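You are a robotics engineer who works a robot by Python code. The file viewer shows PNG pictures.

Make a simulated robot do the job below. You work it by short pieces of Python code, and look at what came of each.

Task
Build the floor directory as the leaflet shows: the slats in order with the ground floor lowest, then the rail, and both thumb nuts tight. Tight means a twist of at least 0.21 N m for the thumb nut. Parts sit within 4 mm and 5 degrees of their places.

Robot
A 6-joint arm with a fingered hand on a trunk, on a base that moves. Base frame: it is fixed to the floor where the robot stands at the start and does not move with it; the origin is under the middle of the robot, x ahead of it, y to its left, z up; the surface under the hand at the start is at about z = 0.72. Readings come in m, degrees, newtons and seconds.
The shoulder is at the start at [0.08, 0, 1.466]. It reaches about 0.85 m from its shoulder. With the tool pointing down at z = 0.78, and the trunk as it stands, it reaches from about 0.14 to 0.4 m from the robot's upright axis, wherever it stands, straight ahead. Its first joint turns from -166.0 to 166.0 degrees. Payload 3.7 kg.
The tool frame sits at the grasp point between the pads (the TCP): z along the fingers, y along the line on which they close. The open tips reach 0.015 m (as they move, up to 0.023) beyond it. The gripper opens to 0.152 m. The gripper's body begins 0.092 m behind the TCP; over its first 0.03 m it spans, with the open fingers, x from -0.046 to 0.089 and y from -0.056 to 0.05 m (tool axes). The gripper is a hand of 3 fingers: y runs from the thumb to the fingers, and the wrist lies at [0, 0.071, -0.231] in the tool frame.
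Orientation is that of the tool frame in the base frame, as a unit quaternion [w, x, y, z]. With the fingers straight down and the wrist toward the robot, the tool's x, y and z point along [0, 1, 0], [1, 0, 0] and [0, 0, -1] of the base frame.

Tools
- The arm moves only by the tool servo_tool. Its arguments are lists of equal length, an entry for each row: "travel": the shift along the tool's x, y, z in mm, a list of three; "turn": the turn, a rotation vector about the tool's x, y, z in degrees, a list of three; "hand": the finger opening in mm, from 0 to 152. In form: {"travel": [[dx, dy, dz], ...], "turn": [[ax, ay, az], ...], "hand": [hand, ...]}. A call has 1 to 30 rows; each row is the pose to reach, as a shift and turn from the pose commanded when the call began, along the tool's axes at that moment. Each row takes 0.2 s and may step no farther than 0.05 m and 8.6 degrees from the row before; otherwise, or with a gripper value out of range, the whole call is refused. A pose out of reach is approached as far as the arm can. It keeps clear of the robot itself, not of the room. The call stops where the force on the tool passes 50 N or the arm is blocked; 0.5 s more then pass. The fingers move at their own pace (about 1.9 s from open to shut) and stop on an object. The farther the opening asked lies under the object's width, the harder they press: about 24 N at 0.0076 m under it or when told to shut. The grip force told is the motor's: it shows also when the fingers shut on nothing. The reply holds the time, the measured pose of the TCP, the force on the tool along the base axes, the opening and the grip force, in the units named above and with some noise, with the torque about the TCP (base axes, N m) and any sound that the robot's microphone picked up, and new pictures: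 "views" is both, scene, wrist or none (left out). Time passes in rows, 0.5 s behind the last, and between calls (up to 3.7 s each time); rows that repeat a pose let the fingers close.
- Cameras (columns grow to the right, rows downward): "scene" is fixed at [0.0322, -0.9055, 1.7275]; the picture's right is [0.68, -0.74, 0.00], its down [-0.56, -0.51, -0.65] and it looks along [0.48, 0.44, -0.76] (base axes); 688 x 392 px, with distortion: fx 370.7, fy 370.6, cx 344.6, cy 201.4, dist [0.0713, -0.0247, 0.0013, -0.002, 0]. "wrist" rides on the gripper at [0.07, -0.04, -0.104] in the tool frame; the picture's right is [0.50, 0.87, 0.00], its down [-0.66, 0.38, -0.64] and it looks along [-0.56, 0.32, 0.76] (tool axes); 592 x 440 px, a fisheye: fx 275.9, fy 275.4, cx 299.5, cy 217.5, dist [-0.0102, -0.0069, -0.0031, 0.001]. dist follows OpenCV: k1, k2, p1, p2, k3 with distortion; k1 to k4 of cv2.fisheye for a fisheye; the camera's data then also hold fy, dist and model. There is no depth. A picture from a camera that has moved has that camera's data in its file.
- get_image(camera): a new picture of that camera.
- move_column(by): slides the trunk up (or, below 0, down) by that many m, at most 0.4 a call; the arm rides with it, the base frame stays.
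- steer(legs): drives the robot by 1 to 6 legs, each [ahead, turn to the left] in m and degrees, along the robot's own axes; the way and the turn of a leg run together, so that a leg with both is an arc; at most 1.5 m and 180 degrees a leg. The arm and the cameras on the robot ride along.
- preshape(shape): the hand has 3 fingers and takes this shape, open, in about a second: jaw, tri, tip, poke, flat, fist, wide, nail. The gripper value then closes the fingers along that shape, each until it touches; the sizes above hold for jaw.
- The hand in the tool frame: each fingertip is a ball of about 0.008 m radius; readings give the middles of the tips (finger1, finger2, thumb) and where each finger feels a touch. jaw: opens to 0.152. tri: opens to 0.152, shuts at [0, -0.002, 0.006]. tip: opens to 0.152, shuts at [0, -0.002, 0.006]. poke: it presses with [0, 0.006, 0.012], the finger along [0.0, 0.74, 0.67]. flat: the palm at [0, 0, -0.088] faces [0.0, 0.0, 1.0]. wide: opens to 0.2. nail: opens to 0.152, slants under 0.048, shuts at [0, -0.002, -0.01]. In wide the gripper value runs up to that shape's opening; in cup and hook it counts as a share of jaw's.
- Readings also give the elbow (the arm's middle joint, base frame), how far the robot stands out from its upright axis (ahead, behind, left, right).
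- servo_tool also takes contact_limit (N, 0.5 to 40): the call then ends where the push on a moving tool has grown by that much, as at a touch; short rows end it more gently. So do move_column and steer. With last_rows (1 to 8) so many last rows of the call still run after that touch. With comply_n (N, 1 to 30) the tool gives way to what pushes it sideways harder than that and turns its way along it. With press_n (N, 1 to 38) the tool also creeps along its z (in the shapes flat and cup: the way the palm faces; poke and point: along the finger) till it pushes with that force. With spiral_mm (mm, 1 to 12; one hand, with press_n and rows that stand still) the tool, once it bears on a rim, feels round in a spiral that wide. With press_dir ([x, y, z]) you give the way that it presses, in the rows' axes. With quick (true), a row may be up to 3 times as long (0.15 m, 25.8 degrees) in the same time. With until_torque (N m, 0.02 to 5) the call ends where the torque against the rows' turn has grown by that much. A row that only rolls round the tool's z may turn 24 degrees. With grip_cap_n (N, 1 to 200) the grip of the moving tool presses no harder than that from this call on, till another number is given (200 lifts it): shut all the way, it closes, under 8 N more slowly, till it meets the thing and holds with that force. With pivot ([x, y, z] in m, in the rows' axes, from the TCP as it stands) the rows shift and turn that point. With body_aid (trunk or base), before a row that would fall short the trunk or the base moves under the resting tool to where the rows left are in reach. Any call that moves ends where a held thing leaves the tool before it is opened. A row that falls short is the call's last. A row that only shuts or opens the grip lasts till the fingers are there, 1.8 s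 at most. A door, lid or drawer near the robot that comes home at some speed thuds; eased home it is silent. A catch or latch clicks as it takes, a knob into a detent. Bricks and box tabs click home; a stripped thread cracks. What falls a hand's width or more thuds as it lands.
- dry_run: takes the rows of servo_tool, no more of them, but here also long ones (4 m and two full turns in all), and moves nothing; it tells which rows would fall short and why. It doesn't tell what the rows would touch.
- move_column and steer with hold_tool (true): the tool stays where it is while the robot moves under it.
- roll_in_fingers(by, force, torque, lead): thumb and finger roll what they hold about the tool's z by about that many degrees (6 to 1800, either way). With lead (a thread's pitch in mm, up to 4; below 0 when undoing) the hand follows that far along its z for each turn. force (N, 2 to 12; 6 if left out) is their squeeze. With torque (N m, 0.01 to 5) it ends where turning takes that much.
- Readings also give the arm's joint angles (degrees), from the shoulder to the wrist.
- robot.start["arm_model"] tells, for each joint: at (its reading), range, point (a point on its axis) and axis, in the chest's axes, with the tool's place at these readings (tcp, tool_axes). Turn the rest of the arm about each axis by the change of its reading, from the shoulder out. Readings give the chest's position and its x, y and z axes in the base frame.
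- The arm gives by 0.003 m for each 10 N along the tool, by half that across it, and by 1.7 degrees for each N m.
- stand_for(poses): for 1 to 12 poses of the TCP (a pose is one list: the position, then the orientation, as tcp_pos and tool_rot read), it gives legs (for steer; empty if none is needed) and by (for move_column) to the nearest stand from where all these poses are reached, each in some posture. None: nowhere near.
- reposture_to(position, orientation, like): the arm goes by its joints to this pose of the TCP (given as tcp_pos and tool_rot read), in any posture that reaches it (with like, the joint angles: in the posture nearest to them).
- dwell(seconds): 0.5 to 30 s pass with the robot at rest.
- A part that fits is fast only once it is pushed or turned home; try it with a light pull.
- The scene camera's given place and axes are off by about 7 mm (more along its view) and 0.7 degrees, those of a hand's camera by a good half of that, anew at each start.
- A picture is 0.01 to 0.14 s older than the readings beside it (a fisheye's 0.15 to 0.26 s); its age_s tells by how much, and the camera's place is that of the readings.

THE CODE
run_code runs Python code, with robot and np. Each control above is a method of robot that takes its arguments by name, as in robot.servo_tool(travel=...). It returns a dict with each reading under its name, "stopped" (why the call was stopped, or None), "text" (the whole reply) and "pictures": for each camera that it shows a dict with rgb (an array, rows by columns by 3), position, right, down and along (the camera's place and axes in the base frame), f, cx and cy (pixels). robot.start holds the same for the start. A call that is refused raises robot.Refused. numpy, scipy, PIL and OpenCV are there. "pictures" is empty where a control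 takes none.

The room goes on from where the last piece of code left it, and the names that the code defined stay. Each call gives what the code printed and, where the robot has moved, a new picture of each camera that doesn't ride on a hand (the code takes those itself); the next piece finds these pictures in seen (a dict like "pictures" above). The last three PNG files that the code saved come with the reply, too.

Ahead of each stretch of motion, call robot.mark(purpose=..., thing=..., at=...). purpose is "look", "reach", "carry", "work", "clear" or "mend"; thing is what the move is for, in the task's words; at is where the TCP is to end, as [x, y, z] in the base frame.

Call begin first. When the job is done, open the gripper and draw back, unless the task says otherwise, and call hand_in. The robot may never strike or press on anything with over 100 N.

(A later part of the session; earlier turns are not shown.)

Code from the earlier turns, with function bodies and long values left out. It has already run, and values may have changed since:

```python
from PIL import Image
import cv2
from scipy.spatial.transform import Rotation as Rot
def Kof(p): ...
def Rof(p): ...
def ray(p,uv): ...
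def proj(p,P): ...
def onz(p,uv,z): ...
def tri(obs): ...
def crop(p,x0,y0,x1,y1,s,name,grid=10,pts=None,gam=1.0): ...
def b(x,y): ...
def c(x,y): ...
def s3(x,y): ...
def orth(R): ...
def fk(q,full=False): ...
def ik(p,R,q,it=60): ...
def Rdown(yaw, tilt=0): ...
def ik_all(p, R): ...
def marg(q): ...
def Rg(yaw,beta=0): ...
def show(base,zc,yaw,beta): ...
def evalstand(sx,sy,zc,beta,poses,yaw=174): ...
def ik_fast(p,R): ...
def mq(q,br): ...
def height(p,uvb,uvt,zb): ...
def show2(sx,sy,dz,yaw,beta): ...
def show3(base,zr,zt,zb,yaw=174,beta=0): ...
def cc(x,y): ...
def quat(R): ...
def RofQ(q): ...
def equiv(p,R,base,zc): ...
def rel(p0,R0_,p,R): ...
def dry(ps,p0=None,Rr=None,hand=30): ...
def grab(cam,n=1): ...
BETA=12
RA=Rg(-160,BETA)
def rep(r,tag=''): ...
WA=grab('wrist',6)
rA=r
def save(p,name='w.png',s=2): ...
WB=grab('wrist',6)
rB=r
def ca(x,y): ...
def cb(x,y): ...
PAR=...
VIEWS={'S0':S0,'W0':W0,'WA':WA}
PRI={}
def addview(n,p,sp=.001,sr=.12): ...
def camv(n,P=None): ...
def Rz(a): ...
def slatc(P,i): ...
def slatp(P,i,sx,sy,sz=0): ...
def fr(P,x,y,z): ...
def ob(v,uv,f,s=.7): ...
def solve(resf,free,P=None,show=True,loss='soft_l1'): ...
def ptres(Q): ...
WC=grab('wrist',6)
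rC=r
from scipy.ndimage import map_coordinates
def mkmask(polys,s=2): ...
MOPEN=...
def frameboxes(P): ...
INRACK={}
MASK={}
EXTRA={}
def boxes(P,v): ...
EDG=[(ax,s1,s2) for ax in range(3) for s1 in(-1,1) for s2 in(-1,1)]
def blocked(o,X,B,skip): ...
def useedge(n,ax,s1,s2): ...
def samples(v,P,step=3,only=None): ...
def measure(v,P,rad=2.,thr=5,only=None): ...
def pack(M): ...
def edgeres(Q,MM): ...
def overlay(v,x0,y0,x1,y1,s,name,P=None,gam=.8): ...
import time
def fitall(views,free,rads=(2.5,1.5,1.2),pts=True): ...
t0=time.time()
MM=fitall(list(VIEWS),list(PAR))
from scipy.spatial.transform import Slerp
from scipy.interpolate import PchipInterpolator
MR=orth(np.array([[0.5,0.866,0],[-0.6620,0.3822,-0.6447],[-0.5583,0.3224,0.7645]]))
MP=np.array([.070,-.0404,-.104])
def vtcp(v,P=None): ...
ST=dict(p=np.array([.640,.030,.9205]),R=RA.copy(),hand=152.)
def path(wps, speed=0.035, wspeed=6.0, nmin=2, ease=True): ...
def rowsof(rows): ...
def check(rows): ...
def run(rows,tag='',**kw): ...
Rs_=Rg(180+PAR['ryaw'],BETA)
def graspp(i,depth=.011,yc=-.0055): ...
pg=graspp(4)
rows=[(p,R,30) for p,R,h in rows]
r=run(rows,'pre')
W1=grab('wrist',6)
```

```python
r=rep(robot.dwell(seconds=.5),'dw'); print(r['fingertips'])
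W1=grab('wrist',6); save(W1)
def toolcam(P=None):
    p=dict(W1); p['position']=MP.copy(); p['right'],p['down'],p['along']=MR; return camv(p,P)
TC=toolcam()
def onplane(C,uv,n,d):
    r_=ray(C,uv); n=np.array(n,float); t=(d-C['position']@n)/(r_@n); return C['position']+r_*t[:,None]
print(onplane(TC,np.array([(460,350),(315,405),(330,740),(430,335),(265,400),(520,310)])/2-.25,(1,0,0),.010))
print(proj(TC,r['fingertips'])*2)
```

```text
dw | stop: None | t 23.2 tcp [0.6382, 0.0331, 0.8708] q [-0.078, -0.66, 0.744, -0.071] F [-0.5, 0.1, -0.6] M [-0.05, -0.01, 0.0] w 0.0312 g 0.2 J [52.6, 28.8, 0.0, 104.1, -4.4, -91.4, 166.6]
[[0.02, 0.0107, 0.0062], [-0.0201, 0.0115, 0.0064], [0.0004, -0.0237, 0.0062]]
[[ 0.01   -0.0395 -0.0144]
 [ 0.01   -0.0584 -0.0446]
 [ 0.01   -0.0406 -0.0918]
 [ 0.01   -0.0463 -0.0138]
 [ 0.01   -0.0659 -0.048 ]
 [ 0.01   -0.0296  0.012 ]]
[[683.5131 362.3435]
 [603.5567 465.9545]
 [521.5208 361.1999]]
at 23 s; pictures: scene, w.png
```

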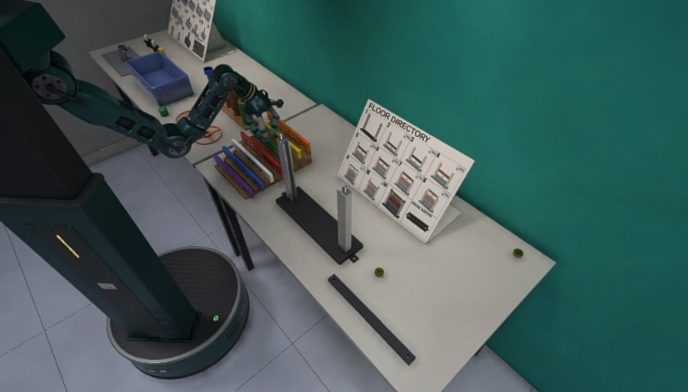

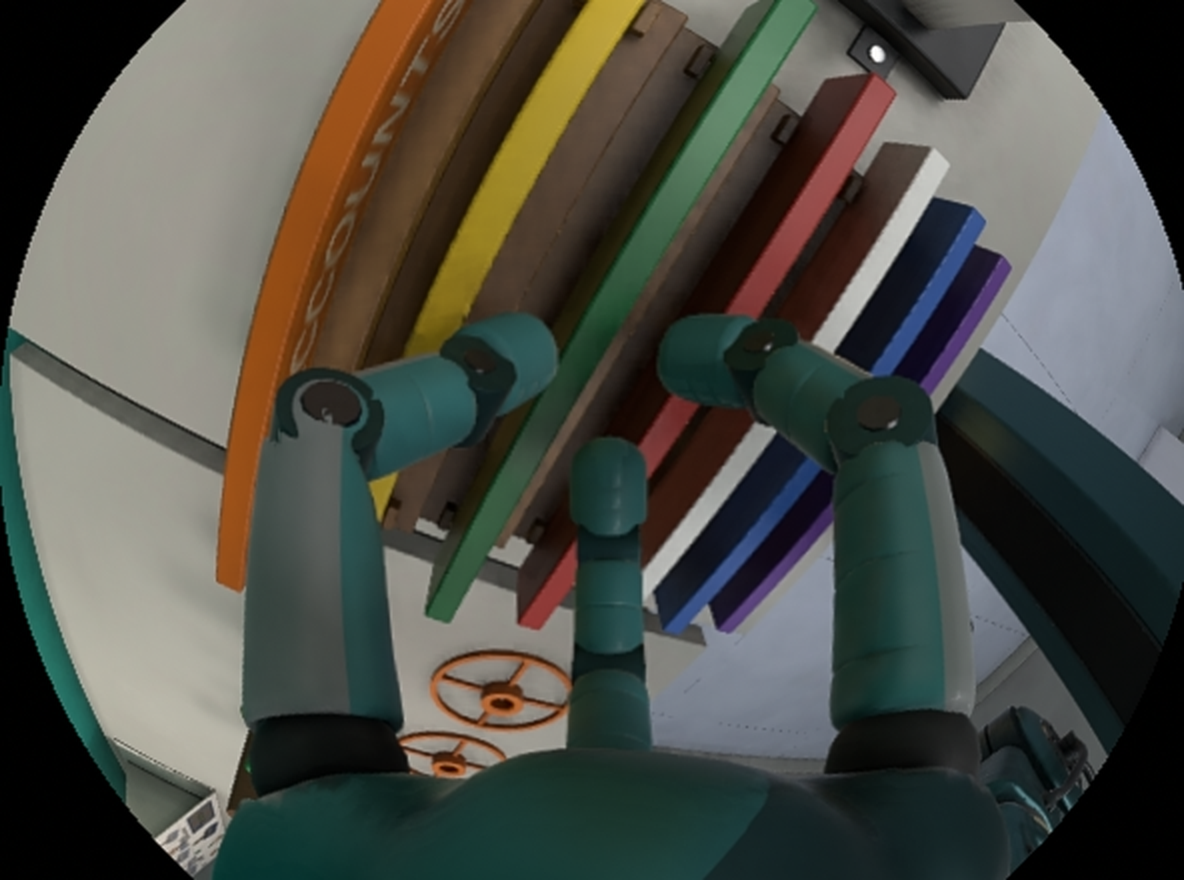

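```python
MCL=mkmask([[(565,345),(562,385),(500,425),(470,455),(385,490),(415,725),(420,765),(520,740),(560,740),(563,450),(610,428),(655,450),(660,740),(825,760),(825,480),(745,415),(680,405),(630,370),(660,320),(700,305),(800,312),(870,365),(940,380),(985,700),(1000,880),(210,880),(235,700),(245,440),(280,370),(360,360),(440,335),(480,305),(545,308)],
  [(520,330),(590,330),(590,420),(480,440)],[(570,410),(660,410),(660,450),(570,450)]])
addview('W1',W1); INRACK['W1']=range(7); MASK['W1']=MCL
def midrow(p,v,u0,u1):
    row=p['f32'][v-2:v+3,u0:u1].mean(0); g=np.linalg.norm(np.diff(row,axis=0),axis=1); h=len(g)//2
    def pk(g,o):
        j=g.argmax(); w=g[max(j-1,0):j+2]; return o+(w*np.arange(max(j-1,0),max(j-1,0)+len(w))).sum()/w.sum()+.5
    return pk(g[:h],u0),pk(g[h:],u0+h)
print(midrow(WA,300,282,324),midrow(W1,236,280,330),midrow(W1,300,280,330))
print(proj(toolcam(),[[-.073,.0421,.006],[-.0201,.0116,.0064]]))
```

```text
(np.float64(287.5848000738102), np.float64(317.551714546135)) (np.float64(285.38100064886135), np.float64(325.675266505612)) (np.float64(287.38036976948524), np.float64(320.72246503285396))
[[301.2759 293.7746]
 [301.9307 233.0412]]
at 23 s; pictures: none, as the robot has not moved
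```

```python
def handres(Q):
    uv=proj(toolcam(Q),[[-.073,.0421,.006],[-.0201,.0116,.0064]])
    return np.r_[(uv[:,0]-[302.6,304.0])/.4,(uv[:,1]-[296,235.5])/2.5]
def fitall(views,free,rads=(2.5,1.5,1.2),pts=True,show=True):
    for rad in rads:
        MM={v:pack(measure(v,PAR,rad=rad if v[0]!='S' else min(rad,1.2))) for v in views}
        s=solve(lambda Q:np.r_[edgeres(Q,MM),ptres(Q)*.7,handres(Q)] if pts else edgeres(Q,MM),free,show=show and rad==rads[-1])
    return MM
def vpar(v): return [v+'_%d'%i for i in range(6)]
fitall(['W1'],vpar('W1'),rads=(4,3,2),pts=False)
MM=fitall(list(VIEWS),list(PAR),rads=(1.5,1.2))
def vrep():
  for v in MM:
    if v[0]=='W': print(v,[round(PAR[v+'_%d'%i]*(1000 if i<3 else 1),2) for i in range(6)], round(np.sqrt(np.mean(edgeres(PAR,{v:MM[v]})**2))*.4,2))
vrep(); p,R=vtcp('W1'); print(p,ST['p'],np.degrees(Rot.from_matrix(ST['R'].T@R).as_rotvec()))
print('slat top in tool',R.T@(slatc(PAR,4)-p))
overlay('W1',100,0,520,330,3,'a.png')
```

```text
rms 0.55 1191 
rms 0.52 6676 rx 0.4765±0.0008; ry 0.0494±0.0008; rz 0.7865±0.0018; ryaw -6.4304±0.1594; dx 0.0420±0.0002; dz 0.0120±0.0001; L 0.2590±0.0009; t 0.0113±0.0001; h 0.0354±0.0002; fx 0.5353±0.0013; fy -0.3202±0.0017; fyaw -6.4032±0.1506; zb 0.7585±0.0018; bl 0.1691±0.0006; bw 0.0488±0.0002; zt 1.0123±0.0017; pin 0.1204±0.0005; pmid 0.1339±0.0006; pout 0.1550±0.0006; pw 0.0109±0.0001; gw 0.0068±0.0001; sy 0.1421±0.0013; sz 1.0329±0.0021; ztab 0.7387±0.0019; s0 0.0000±0.0032; m0 -0.0025±0.0004; s1 0.0111±0.0028; m1 -0.0020±0.0009; s2 0.0135±0.0048; m2 -0.0018±0.0017; s3 1.0317±0.0872; m3 -0.2960±0.0741; s4 0.0666±0.1063; m4 -0.0131±0.1010; s5 0.3934±0.1251; m5 -0.1925±0.1354; dzw -0.0000±0.0020; ox0 0.0001±0.0003; oy0 0.0000±0.0003; oa0 -0.0092±0.0675; ox1 -0.0001±0.0003; oy1 -0.0001±0.0003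; oa1 -0.0138±0.0650; ox2 0.0000±0.0002; oy2 0.0001±0.0003; oa2 -0.0227±0.0617; ox3 -0.0000±0.0002; oy3 0.0001±0.0003; oa3 -0.0375±0.0597; ox4 -0.0001±0.0002; oy4 0.0000±0.0003; oa4 -0.0136±0.0594; ox5 0.0000±0.0003; oy5 0.0000±0.0003; oa5 0.0833±0.0621; ox6 0.0001±0.0003; oy6 -0.0002±0.0003; oa6 0.0408±0.0652
W0 [0.3, -0.04, -0.33, -0.13, 0.01, 0.06] 0.25
WA [0.15, -0.43, 1.37, 0.14, 0.19, -0.25] 0.21
WC [-0.04, -0.41, -0.58, -0.1, 0.01, 0.01] 0.16
WB [1.34, 0.73, -1.83, 0.14, -0.1, 0.07] 0.21
W1 [-0.58, 0.27, 0.92, -0.09, -0.02, -0.01] 0.19
[0.6388 0.0327 0.87  ] [0.6383 0.0321 0.8709] [0.1457 0.0958 0.2789]
slat top in tool [-0.006  -0.0047  0.035 ]
at 23 s; pictures: a.png
```

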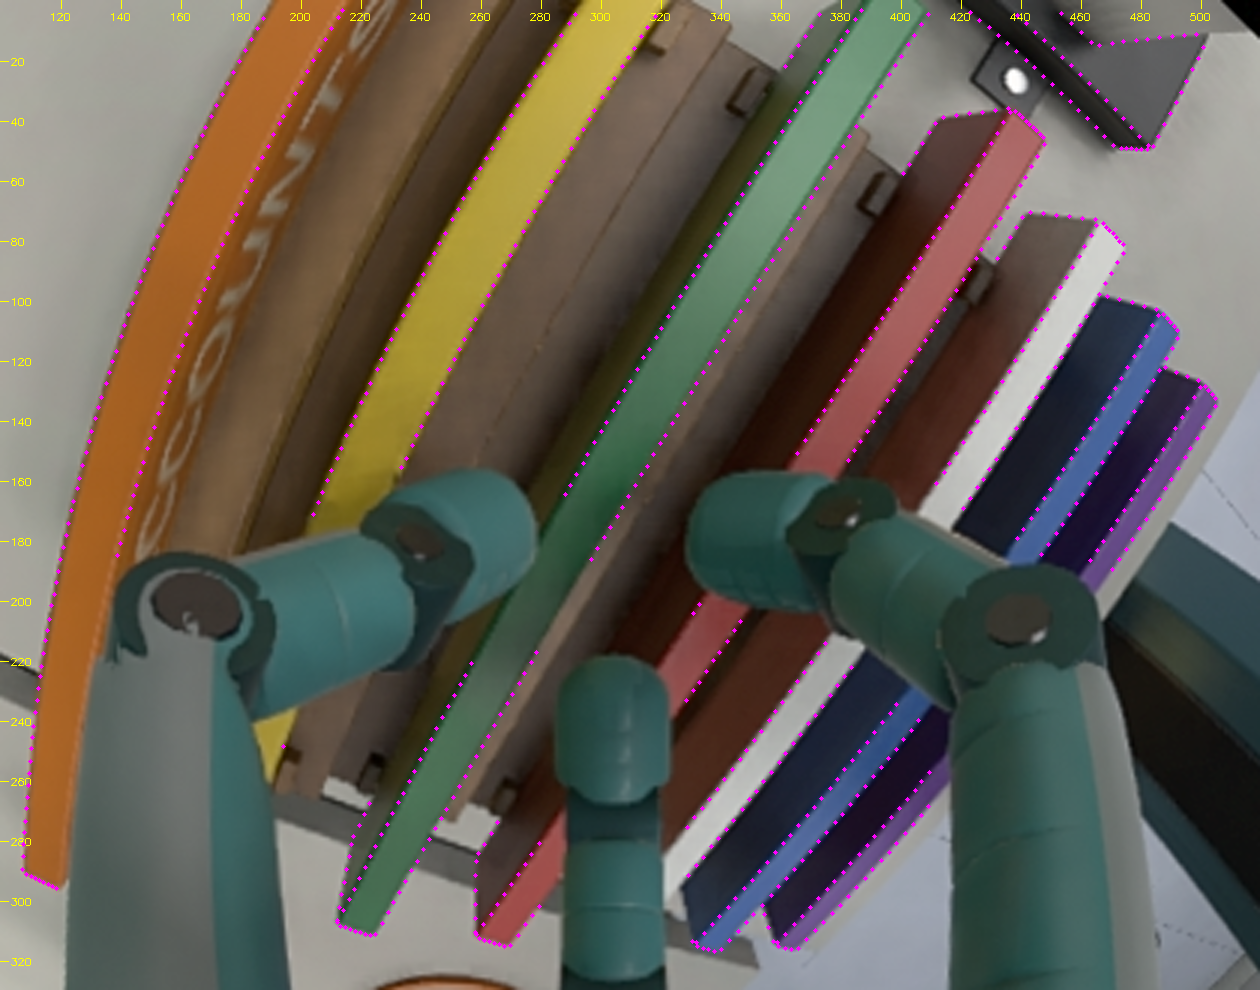

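```python
def sync(v): ST['p'],ST['R']=vtcp(v)
sync('W1'); Rs_=Rg(180+PAR['ryaw'],BETA)
pg=graspp(4,.010,-.005)
robot.mark(purpose='reach',thing='green ground floor slat',at=pg.tolist())
rows=path([(pg+[0,0,.02],Rs_,27),(pg,Rs_,27)],speed=.012); rows=[(p,R,27) for p,R,h in rows]
r=run(rows,'down',contact_limit=4); print(r['fingertips'])
if r['stopped'] is None:
    r=run([(pg,Rs_,0)]*2,'close'); print(r['text'])
W2=grab('wrist',6); save(W2)
```

```text
down | stop: None | t 25.3 tcp [0.6372, 0.033, 0.8314] q [-0.077, -0.663, 0.741, -0.071] F [0.1, 0.1, 0.6] M [0.01, 0.02, -0.01] w 0.0274 g 0.0 J [52.6, 25.4, 0.0, 100.3, -4.0, -84.3, 166.7]
[[0.0193, 0.0112, 0.0059], [-0.0185, 0.0114, 0.0059], [0.0001, -0.0218, 0.0062]]
close | stop: None | t 27.0 tcp [0.636, 0.0324, 0.8302] q [-0.077, -0.663, 0.741, -0.071] F [-0.9, 0.0, 0.1] M [0.01, 0.05, 0.0] w 0.0152 g 23.8 J [52.6, 25.3, 0.0, 100.3, -4.0, -84.3, 166.7]
clock: 27.0
tcp_pos: [0.636, 0.0324, 0.8302]
tool_rot: [-0.077, -0.663, 0.741, -0.071]
ft_force: [-0.9, 0.0, 0.1]
mean force: [-0.62, -0.05, -0.07]
moment: [0.01, 0.05, 0.0]
gripper_width: 0.0152
finger_force: 23.8
shape: jaw
fingertips: [[0.007, 0.0038, 0.0034], [-0.0071, 0.0044, 0.0024], [0.0005, -0.019, 0.0064]]
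touch: [[0.0058, -0.0013, 0.0079], [-0.0064, -0.0004, 0.0086], [0.0004, -0.0136, 0.0075]]
joint angles: [52.6, 25.3, 0.0, 100.3, -4.0, -84.3, 166.7]
elbow: [0.3424, 0.1464, 0.9322]
joints allow a turn about the tool's z of: [0.0, -70.0]
trunk travel left (down, up): [-0.585, 0.255]
robot x, y, heading: [0.1104, 0.1406, 38.3]
stands out: [0.413, 0.268, 0.304, 0.498]
chest position: [0.1107, 0.1399, 1.2267]
chest axes: [[0.7832, 0.6218, 0.0003], [-0.6218, 0.7832, -0.0003], [-0.0004, 0.0, 1.0]]
at 27 s; pictures: scene, w.png
```

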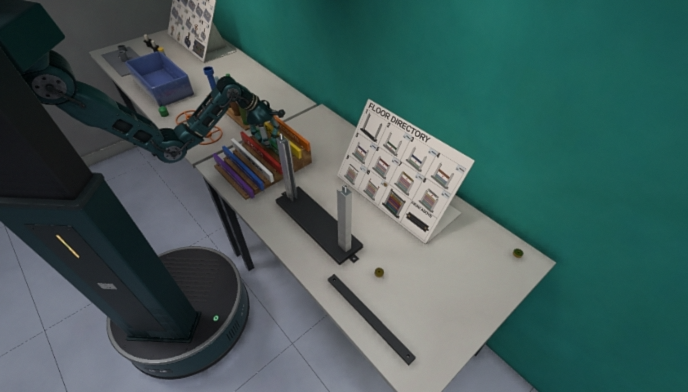

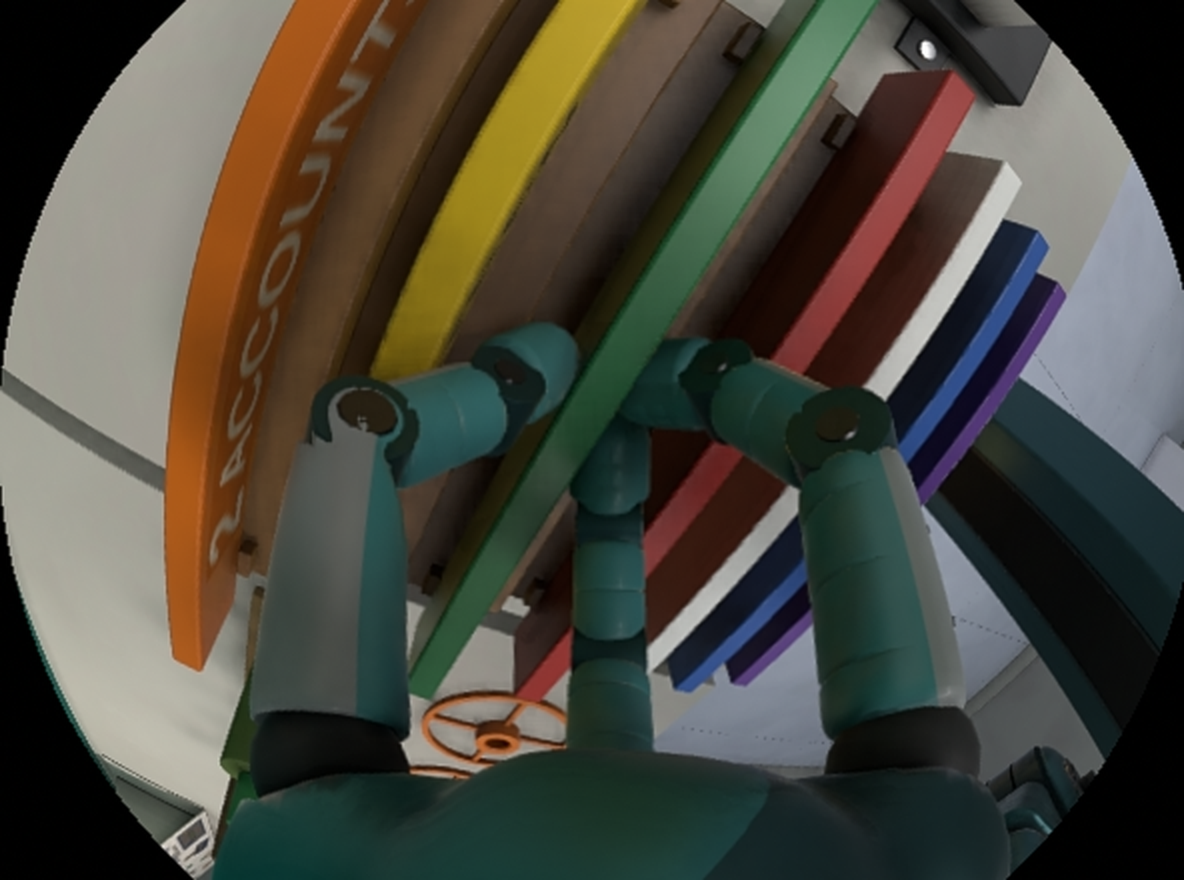

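```python
MHOLD=mkmask([[(588,345),(580,385),(555,425),(505,470),(412,495),(416,725),(420,765),(520,740),(560,740),(563,500),(585,460),(625,395),(660,335),(720,328),(760,340),(830,380),(900,390),(985,700),(1000,880),(210,880),(245,700),(295,440),(310,385),(390,370),(465,350),(500,322),(560,312)]])
RN=Rot.from_euler('y',BETA,degrees=True).as_matrix().T@np.array([[0,-1,0],[-1,0,0],[0,0,-1.]])  # slat axes in the tool frame (nominal)
print(Rs_@RN, Rz(PAR['ryaw']))
def heldpose(P,tag): return np.array([P[tag+'hx'],P[tag+'hy'],P[tag+'hz']]), RN@Rot.from_rotvec(np.radians([P[tag+'_h3'],P[tag+'_h4'],P[tag+'_h5']])).as_matrix()
def mkheld(tag,c0):
    PAR.update({tag+'hx':c0[0],tag+'hy':c0[1],tag+'hz':c0[2],tag+'_h3':0.,tag+'_h4':0.,tag+'_h5':0.})
    for k,v_,s_ in(('hx',c0[0],.003),('hy',c0[1],.002),('hz',c0[2],.003),('_h3',0,3),('_h4',0,4),('_h5',0,3)): PRI[tag+k]=(v_,s_)
    def f(P,v):
        p,R=vtcp(v,P); c_,Rh=heldpose(P,tag); return {'held':(p+R@c_,R@Rh,np.array([P['t'],P['L'],P['h']])/2)}
    return f
def hpar(tag): return [tag+k for k in('hx','hy','hz','_h3','_h4','_h5')]
def hrep(tag): print(tag,'held',np.round([PAR[k]*(1000 if i<3 else 1) for i,k in enumerate(hpar(tag))],2))
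addview('W2',W2); INRACK['W2']=[0,1,2,3,5,6]; MASK['W2']=MHOLD
c0=Rs_.T@(slatc(PAR,4)-[0,0,PAR['h']/2]-pg); print(c0); C0=c0+[0,-.002,0]
EXTRA['W2']=mkheld('g0',C0)
MM=fitall(['W2'],vpar('W2')+hpar('g0'),rads=(5,3,2,1.5),pts=False); vrep(); hrep('g0')
p,R=vtcp('W2'); c_,Rh=heldpose(PAR,'g0'); print(p,pg,np.degrees(Rot.from_matrix(Rs_.T@R).as_rotvec())); print('slat moved',p+R@c_-(slatc(PAR,4)-[0,0,PAR['h']/2]),np.degrees(Rot.from_matrix(Rz(PAR['ryaw']).T@R@Rh).as_rotvec()))
overlay('W2',70,0,540,380,3,'a.png')
```

```text
[[ 0.9937  0.112   0.    ]
 [-0.112   0.9937  0.    ]
 [ 0.     -0.      1.    ]] [[ 0.9937  0.112   0.    ]
 [-0.112   0.9937  0.    ]
 [ 0.      0.      1.    ]]
[-0.0016 -0.005   0.0135]
rms 0.52 1083 g0hx -0.0050±0.0015; g0hy -0.0040±0.0001; g0hz 0.0215±0.0006
W2 [-1.27, 0.21, 0.2, 0.1, -0.22, -0.03] 0.2
g0 held [-5.04 -4.01 21.53  3.85  0.19 -1.35]
[0.6388 0.0326 0.8304] [0.6386 0.0325 0.8304] [0.2977 0.0904 0.0038]
slat moved [-0.0005  0.0019 -0.0085] [ 3.762  -0.0973 -1.2844]
at 27 s; pictures: a.png
```

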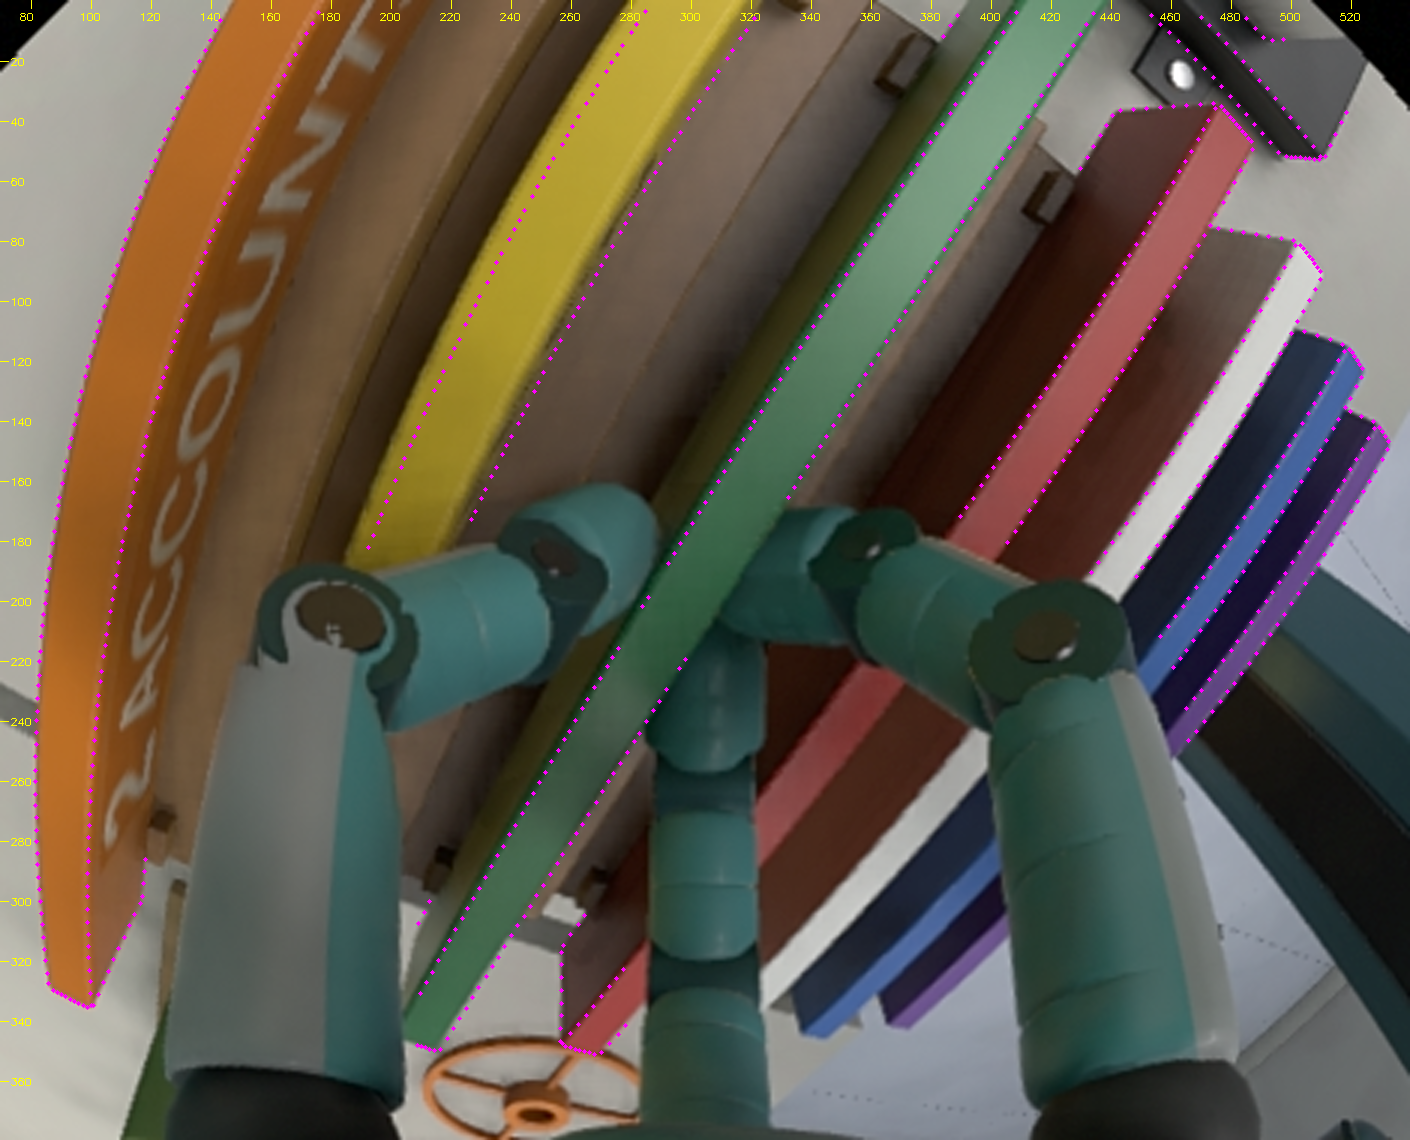

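```python
BASE=[.1108,.1400,38.4]; ZC=1.2268
def armq(p,R):
    Rb=Rz(BASE[2]); ch=np.array([BASE[0],BASE[1],ZC]); q=ik_fast(Rb.T@(p-ch),Rb.T@R)
    if q is None: return None,None
    return q,fk(q,True)[2]@Rb.T+ch
print(armq(pg,Rs_))
SC=camv('S0'); print(onz(SC,[s3(1012,527),s3(1277,728)],PAR['ztab']))
print(tri([(SC,s3(1012,527)),(camv('W0'),c(500,823))]),tri([(SC,s3(1277,728)),(camv('W0'),c(226,1050))]))
def spheres(p,R,hand,held=None):
    S=[]; rt=hand/2000+.008
    for a in(-90,30,150):
        d=np.array([np.cos(np.radians(a)),np.sin(np.radians(a)),0]); k=max(0,1-rt/.09)
        pts=[(rt,.006,.009),(rt+.016*k,-.014,.010),(rt+.042*k-.008*(1-k),-.045,.012),(.04,-.092,.015)]
        for (r0,z0,a0),(r1,z1,a1) in zip(pts,pts[1:]):
            for s in(0,.33,.66): S.append((*(p+R@(d*(r0+(r1-r0)*s)+[0,0,z0+(z1-z0)*s])),a0+(a1-a0)*s,'finger'))
    for x,y,z,r_,n in[(0,0,-.13,.055,'palm'),(.07,-.04,-.112,.024,'cam'),(0,.03,-.18,.055,'hand'),(0,.071,-.231,.06,'wrist')]: S.append((*(p+R@[x,y,z]),r_,n))
    q,Jp=armq(p,R)
    if q is not None:
        for s in np.linspace(0,1,7): S.append((*(Jp[4]+(Jp[5]-Jp[4])*s),.055,'fore'))
        S.append((*Jp[3],.065,'elbow'))
    if held is not None:
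        for y in np.linspace(-1,1,27):
            for z in(-.7,0,.7): S.append((*(p+R@(C0+RN@[0,y*(PAR['L']/2-.005),z*PAR['h']/2])),.0058,'held'))
    return S,q
def obst(rack,placed=0):
    B={k:v for k,v in boxes(PAR,None).items()}
    for i in rack: B['slat%d'%i]=(slatc(PAR,i)-[0,0,PAR['h']/2],Rz(PAR['ryaw']),np.array([PAR['t'],PAR['L'],PAR['h']])/2)
    if placed: B['stack']=(fr(PAR,0,0,PAR['zb']+placed*PAR['h']/2),Rz(PAR['fyaw']),np.array([PAR['t'],PAR['L'],placed*PAR['h']])/2)
    B['leaf']=(np.array([.82,-.42,.88]),Rz(-4),np.array([.09,.22,.15])); B['table']=(np.array([.665,-.37,PAR['ztab']-.02]),Rz(-6.4),np.array([.31,.57,.02]))
    return B
def clear(rows,B,held=None,verbose=True):
    out=[]; prev=(ST['p'],ST['R'],ST['hand'])
    for p,R,h in rows:
        best=(9,)
        for pp in((p+prev[0])/2,p):
            S,q=spheres(pp,R,h,held); X=np.array([s[:3] for s in S]); r_=np.array([s[3] for s in S])
            for n,(c_,Rb,hh) in B.items():
                d=np.linalg.norm(np.maximum(np.abs((X-c_)@Rb)-hh,0),axis=1)-r_; j=d.argmin()
                if d[j]<best[0]: best=(d[j],S[j][4],n)
        prev=(p,R,h); out.append(best[0])
        if verbose: print(p.round(3),'clr %.0f'%(best[0]*1000),best[1:],None if q is None else q.round(0)[[0,1,3,4,5,6]])
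    return np.array(out)
Rf=Rg(180+PAR['fyaw'],BETA)
def tcp_for(x,y,zbot,R=None,c=None):
    R=Rf if R is None else R; c=C0 if c is None else c
    return fr(PAR,x,y,zbot+PAR['h']/2)-R@c
print(tcp_for(0,0,PAR['zt']+.006))
wps=[(pg+[0,0,.035],Rs_,0),(tcp_for(.085,.27,.91),Rf,0),(tcp_for(.06,.13,.995),Rf,0),(tcp_for(.03,.02,1.03),Rf,0),(tcp_for(0.0,0,1.03),Rf,0)]
rows=path(wps); clear(rows,obst([0,1,2,3,5,6]),True); check(rows)
```

```text
(array([ 52.6189,  25.504 ,   0.    ,  99.6238,  -4.0764, -83.8404, 166.7394]), array([[0.1735, 0.1895, 1.3251],
       [0.1735, 0.1895, 1.2269],
       [0.2163, 0.1787, 1.1344],
       [0.3466, 0.1456, 0.9339],
       [0.4326, 0.1238, 0.9535],
       [0.5737, 0.0881, 1.0559],
       [0.6172, 0.072 , 1.0034]]))
[[ 0.7493 -0.2107  0.7387]
 [ 0.7145 -0.6282  0.7387]]
(array([ 0.7457, -0.2141,  0.7434]), [array([0., 0.]), array([0., 0.])]) (array([ 0.7082, -0.6296,  0.7426]), [array([-0.5,  0.7]), array([0.5, 0.5])])
[ 0.5285 -0.3182  1.0495]
[0.639 0.032 0.842] clr 1 ('held', 'step4') [ 53.  26. 101.  -4. -86. 167.]
[0.639 0.032 0.87 ] clr 19 ('held', 'step5') [ 53.  29. 103.  -4. -91. 166.]
[0.64  0.016 0.894] clr 28 ('held', 'slat5') [ 55.  32. 104.  -3. -94. 165.]
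[ 0.641 -0.013  0.914] clr 37 ('held', 'slat5') [ 58.  36. 102.  -0. -96. 162.]
[ 0.643 -0.046  0.933] clr 50 ('held', 'slat5') [ 62.  39.  99.   2. -97. 159.]
[ 0.642 -0.074  0.952] clr 67 ('held', 'slat5') [ 66.  43.  97.   5. -98. 157.]
[ 0.637 -0.1    0.97 ] clr 52 ('finger', 'postL') [  69.   46.   95.    7. -100.  155.]
[ 0.629 -0.127  0.988] clr 38 ('finger', 'postL') [  72.   49.   93.    9. -101.  153.]
[ 0.618 -0.154  1.005] clr 33 ('finger', 'studL') [  76.   52.   91.   11. -102.  151.]
[ 0.608 -0.181  1.02 ] clr 30 ('finger', 'postL') [  79.   55.   88.   14. -103.  149.]
[ 0.598 -0.21   1.032] clr 26 ('finger', 'studL') [  82.   58.   84.   16. -102.  147.]
[ 0.589 -0.242  1.045] clr 28 ('finger', 'studL') [  85.   62.   78.   18. -101.  144.]
[ 0.578 -0.273  1.056] clr 32 ('held', 'postL') [ 89.  65.  71.  19. -99. 141.]
[ 0.563 -0.299  1.061] clr 24 ('held', 'studL') [ 92.  68.  67.  21. -97. 139.]
[ 0.54  -0.314  1.061] clr 6 ('held', 'studL') [ 94.  67.  67.  23. -98. 137.]
[ 0.528 -0.318  1.061] clr 7 ('held', 'studL') [ 96.  67.  68.  24. -99. 136.]
dry: 16 every row is in reach
at 27 s; pictures: scene
```

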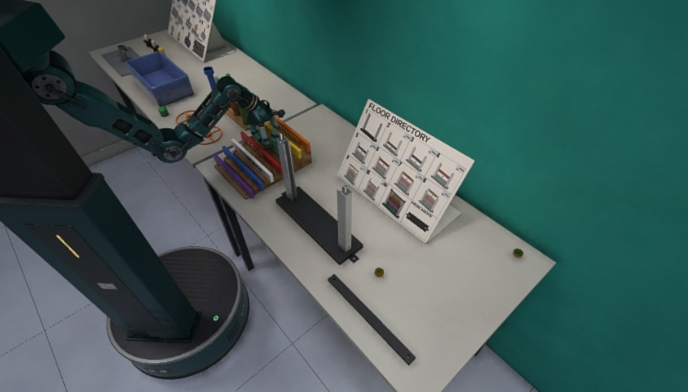

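```python
robot.mark(purpose='carry',thing='green ground floor slat',at=tcp_for(0,0,PAR['zb']).tolist())
r=run([(pg+[0,0,z],Rs_,0) for z in(.006,.018,.034,.045)],'lift'); print(r['fingertips'],r.get('touch'))
W3=grab('wrist',6); addview('W3',W3); INRACK['W3']=[0,1,2,3,5,6]; MASK['W3']=MHOLD
EXTRA['W3']=mkheld('g1',C0)
fitall(['W3'],vpar('W3'),rads=(4,3,2),pts=False,show=False)
overlay('W3',70,0,540,380,3,'a.png')
```

```text
lift | stop: None | t 28.3 tcp [0.6379, 0.0335, 0.8745] q [-0.077, -0.663, 0.741, -0.071] F [0.2, -0.9, -1.1] M [-0.01, 0.03, -0.02] w 0.0146 g 24.1 J [52.6, 29.2, 0.0, 104.3, -4.0, -92.1, 166.1]
[[0.007, 0.0038, 0.0034], [-0.0071, 0.0044, 0.0024], [0.0005, -0.019, 0.0064]] [[0.0061, -0.0013, 0.0071], [-0.0063, -0.0011, 0.0063], [-0.0001, -0.014, 0.0068]]
at 28 s; pictures: scene, a.png
```

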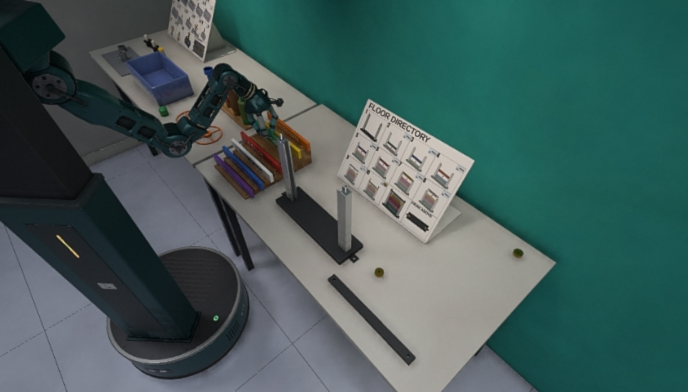

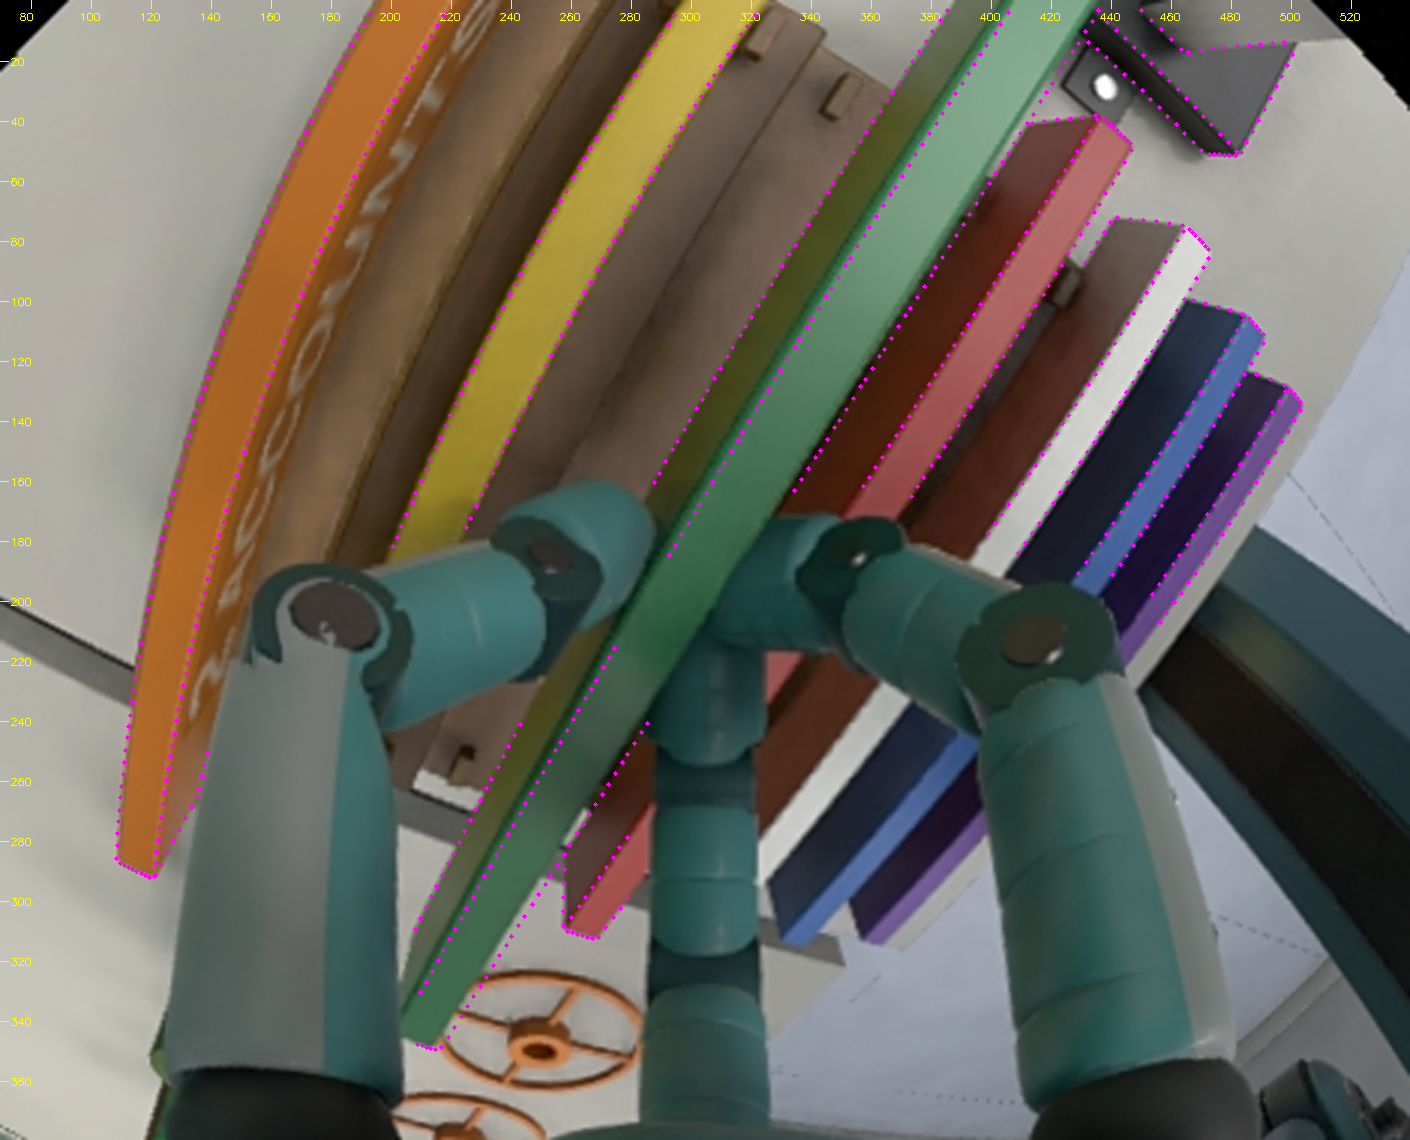

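```python
def tight(tag,c0):
    PRI.update({tag+'hx':(c0[0],.002),tag+'hy':(c0[1],.0015),tag+'hz':(c0[2],.0007),tag+'_h3':(0,.25),tag+'_h4':(0,3),tag+'_h5':(0,2)})
C0=c0+[0,-.0025,0]; EXTRA['W3']=mkheld('g1',C0); tight('g1',C0)
MM=fitall(['W3'],vpar('W3')+hpar('g1'),rads=(3,2,1.5),pts=False); hrep('g1'); vrep(); sync('W3')
wps=[(tcp_for(.085,.27,.915),Rf,0),(tcp_for(.06,.13,1.0),Rf,0),(tcp_for(.03,.025,1.036),Rf,0),(tcp_for(0.0,0,1.036),Rf,0)]
rows=path(wps); print(clear(rows,obst([0,1,2,3,5,6]),True,False)); check(rows)
r=run(rows,'carry'); print(r['fingertips'],r.get('touch'))
W4=grab('wrist',6); S4=grab('scene',8); addview('W4',W4); INRACK['W4']=[0,1,2,3,5,6]; MASK['W4']=MHOLD
EXTRA['W4']=mkheld('g2',C0); tight('g2',C0)
save(W4); overlay('W4',130,0,560,400,3,'a.png')
```

```text
rms 0.54 1199 g1hx -0.0116±0.0018; g1hy -0.0059±0.0002; g1hz 0.0176±0.0005
g1 held [-11.61  -5.95  17.57   0.05   0.15  -0.16]
W3 [-0.56, -0.52, 1.58, 0.0, -0.19, 0.08] 0.19
[0.0264 0.0288 0.0415 0.0593 0.0641 0.045  0.0361 0.033  0.0286 0.0288 0.0346 0.0244 0.0078 0.0083]
dry: 14 every row is in reach
carry | stop: None | t 31.6 tcp [0.5287, -0.317, 1.0699] q [-0.081, -0.663, 0.741, -0.071] F [0.4, 0.2, -1.7] M [-0.01, 0.03, 0.01] w 0.0161 g 24.1 J [95.7, 68.1, 0.0, 68.3, 23.7, -100.3, 136.5]
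[[0.007, 0.0038, 0.0034], [-0.0071, 0.0044, 0.0024], [0.0007, -0.0182, 0.006]] [[0.0062, -0.0015, 0.0069], [-0.0056, -0.0017, 0.0057], [-0.0001, -0.0141, 0.0058]]
at 32 s; pictures: scene, w.png, a.png
```

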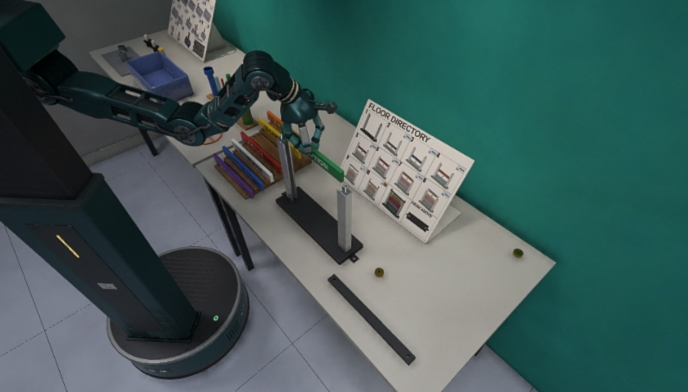

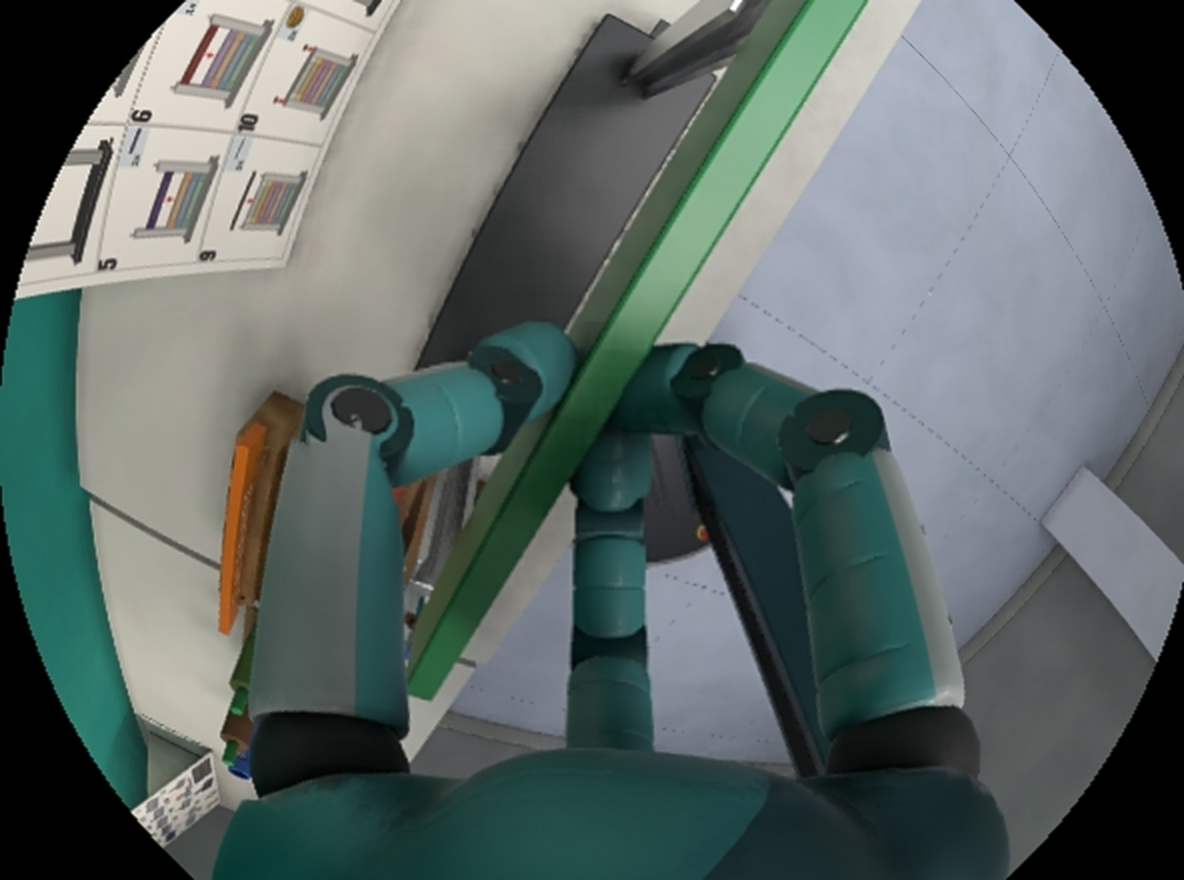

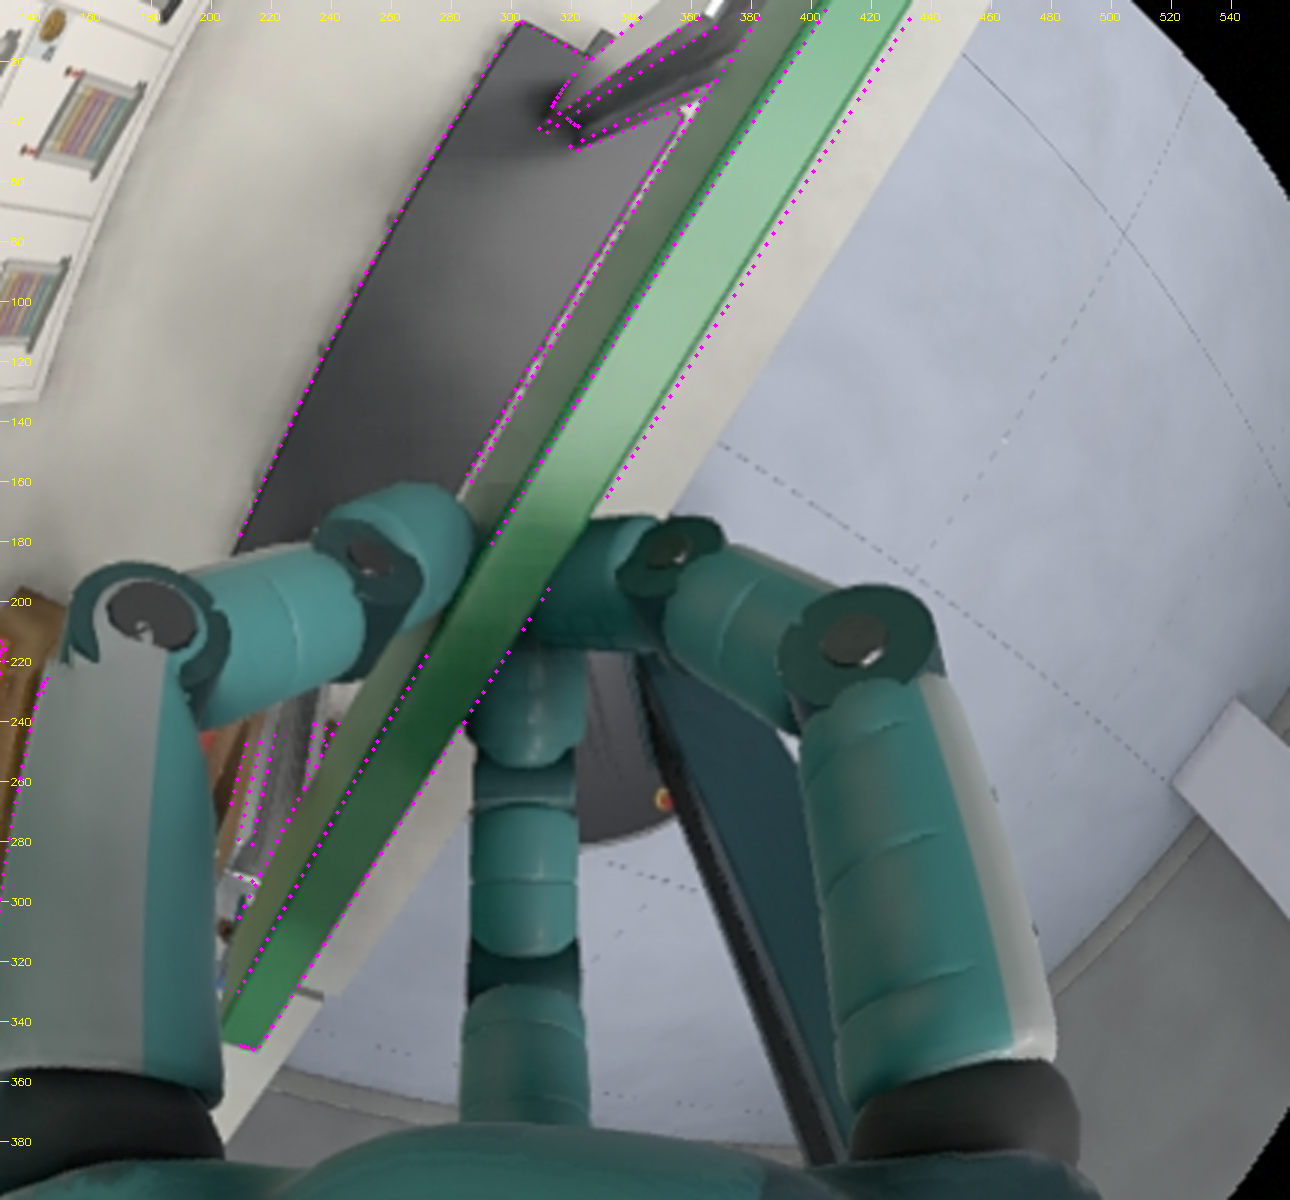

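```python
import matplotlib; matplotlib.use('Agg'); import matplotlib.pyplot as plt
def profile(W,ys,xs,c=None):
    c=C0 if c is None else c; TC=toolcam(); out=0
    for y in ys:
        X=c+np.c_[xs,np.full(len(xs),y),np.full(len(xs),PAR['h']/2)]@RN.T; uv=proj(TC,X)
        out=out+np.stack([map_coordinates(W['f32'][:,:,ch],[uv[:,1],uv[:,0]],order=3) for ch in range(3)],-1)/len(ys)
    return out
xs=np.linspace(-.010,.018,281); fig,ax=plt.subplots(3,1,figsize=(12,11))
for a,ys in zip(ax,[np.linspace(-.085,-.07,8),np.linspace(-.035,-.025,8),np.linspace(.085,.10,8)]):
    for W,ls in((W4,'-'),(W3,':')):
        pr=profile(W,ys,xs)
        for ch,col in enumerate('rgb'): a.plot(xs*1000,pr[:,ch],col+ls)
    a.grid(); a.set_xticks(range(-10,19))
plt.tight_layout(); plt.savefig('a.png'); plt.close()
print(RN.T@(toolcam()['position']-C0))
crop(W4,190,225,260,360,9,'b.png',gam=.8); crop(S4,270,120,360,205,11,'c.png')
```

```text
Traceback (most recent call last):
  File "code30", line 2, in <module>
    import matplotlib; matplotlib.use('Agg'); import matplotlib.pyplot as plt
    ^^^^^^^^^^^^^^^^^
ModuleNotFoundError: No module named 'matplotlib'
at 32 s; pictures: none, as the robot has not moved
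```

```python
def profile(W,ys,xs,c=None):
    c=C0 if c is None else c; TC=toolcam(); out=0
    for y in ys:
        X=c+np.c_[xs,np.full(len(xs),y),np.full(len(xs),PAR['h']/2)]@RN.T; uv=proj(TC,X)
        out=out+np.stack([map_coordinates(W['f32'][:,:,ch],[uv[:,1],uv[:,0]],order=3) for ch in range(3)],-1)/len(ys)
    return out
xs=np.linspace(-.010,.018,281); img=np.full((900,1200,3),255,np.uint8)
for k,ys in enumerate([np.linspace(-.085,-.07,8),np.linspace(-.035,-.025,8),np.linspace(.085,.10,8)]):
    for x in range(-10,19): X=int((x+10)*40+30); cv2.line(img,(X,k*300),(X,k*300+280),(220,220,220),1); cv2.putText(img,str(x),(X-8,k*300+295),0,.4,(0,0,0),1)
    for W,th in((W4,2),(W3,1)):
        pr=profile(W,ys,xs)
        for ch,col in enumerate([(255,0,0),(0,160,0),(0,0,255)]): cv2.polylines(img,[np.int32(np.c_[(xs*1000+10)*40+30,k*300+280-pr[:,ch]*1.2])],False,col,th)
Image.fromarray(img).save('a.png')
print(RN.T@(toolcam()['position']-C0))
crop(W4,190,225,260,360,9,'b.png',gam=.8); crop(S4,270,120,360,205,11,'c.png')
```

```text
[ 0.0364 -0.0466  0.1301]
at 32 s; pictures: a.png, b.png, c.png
```

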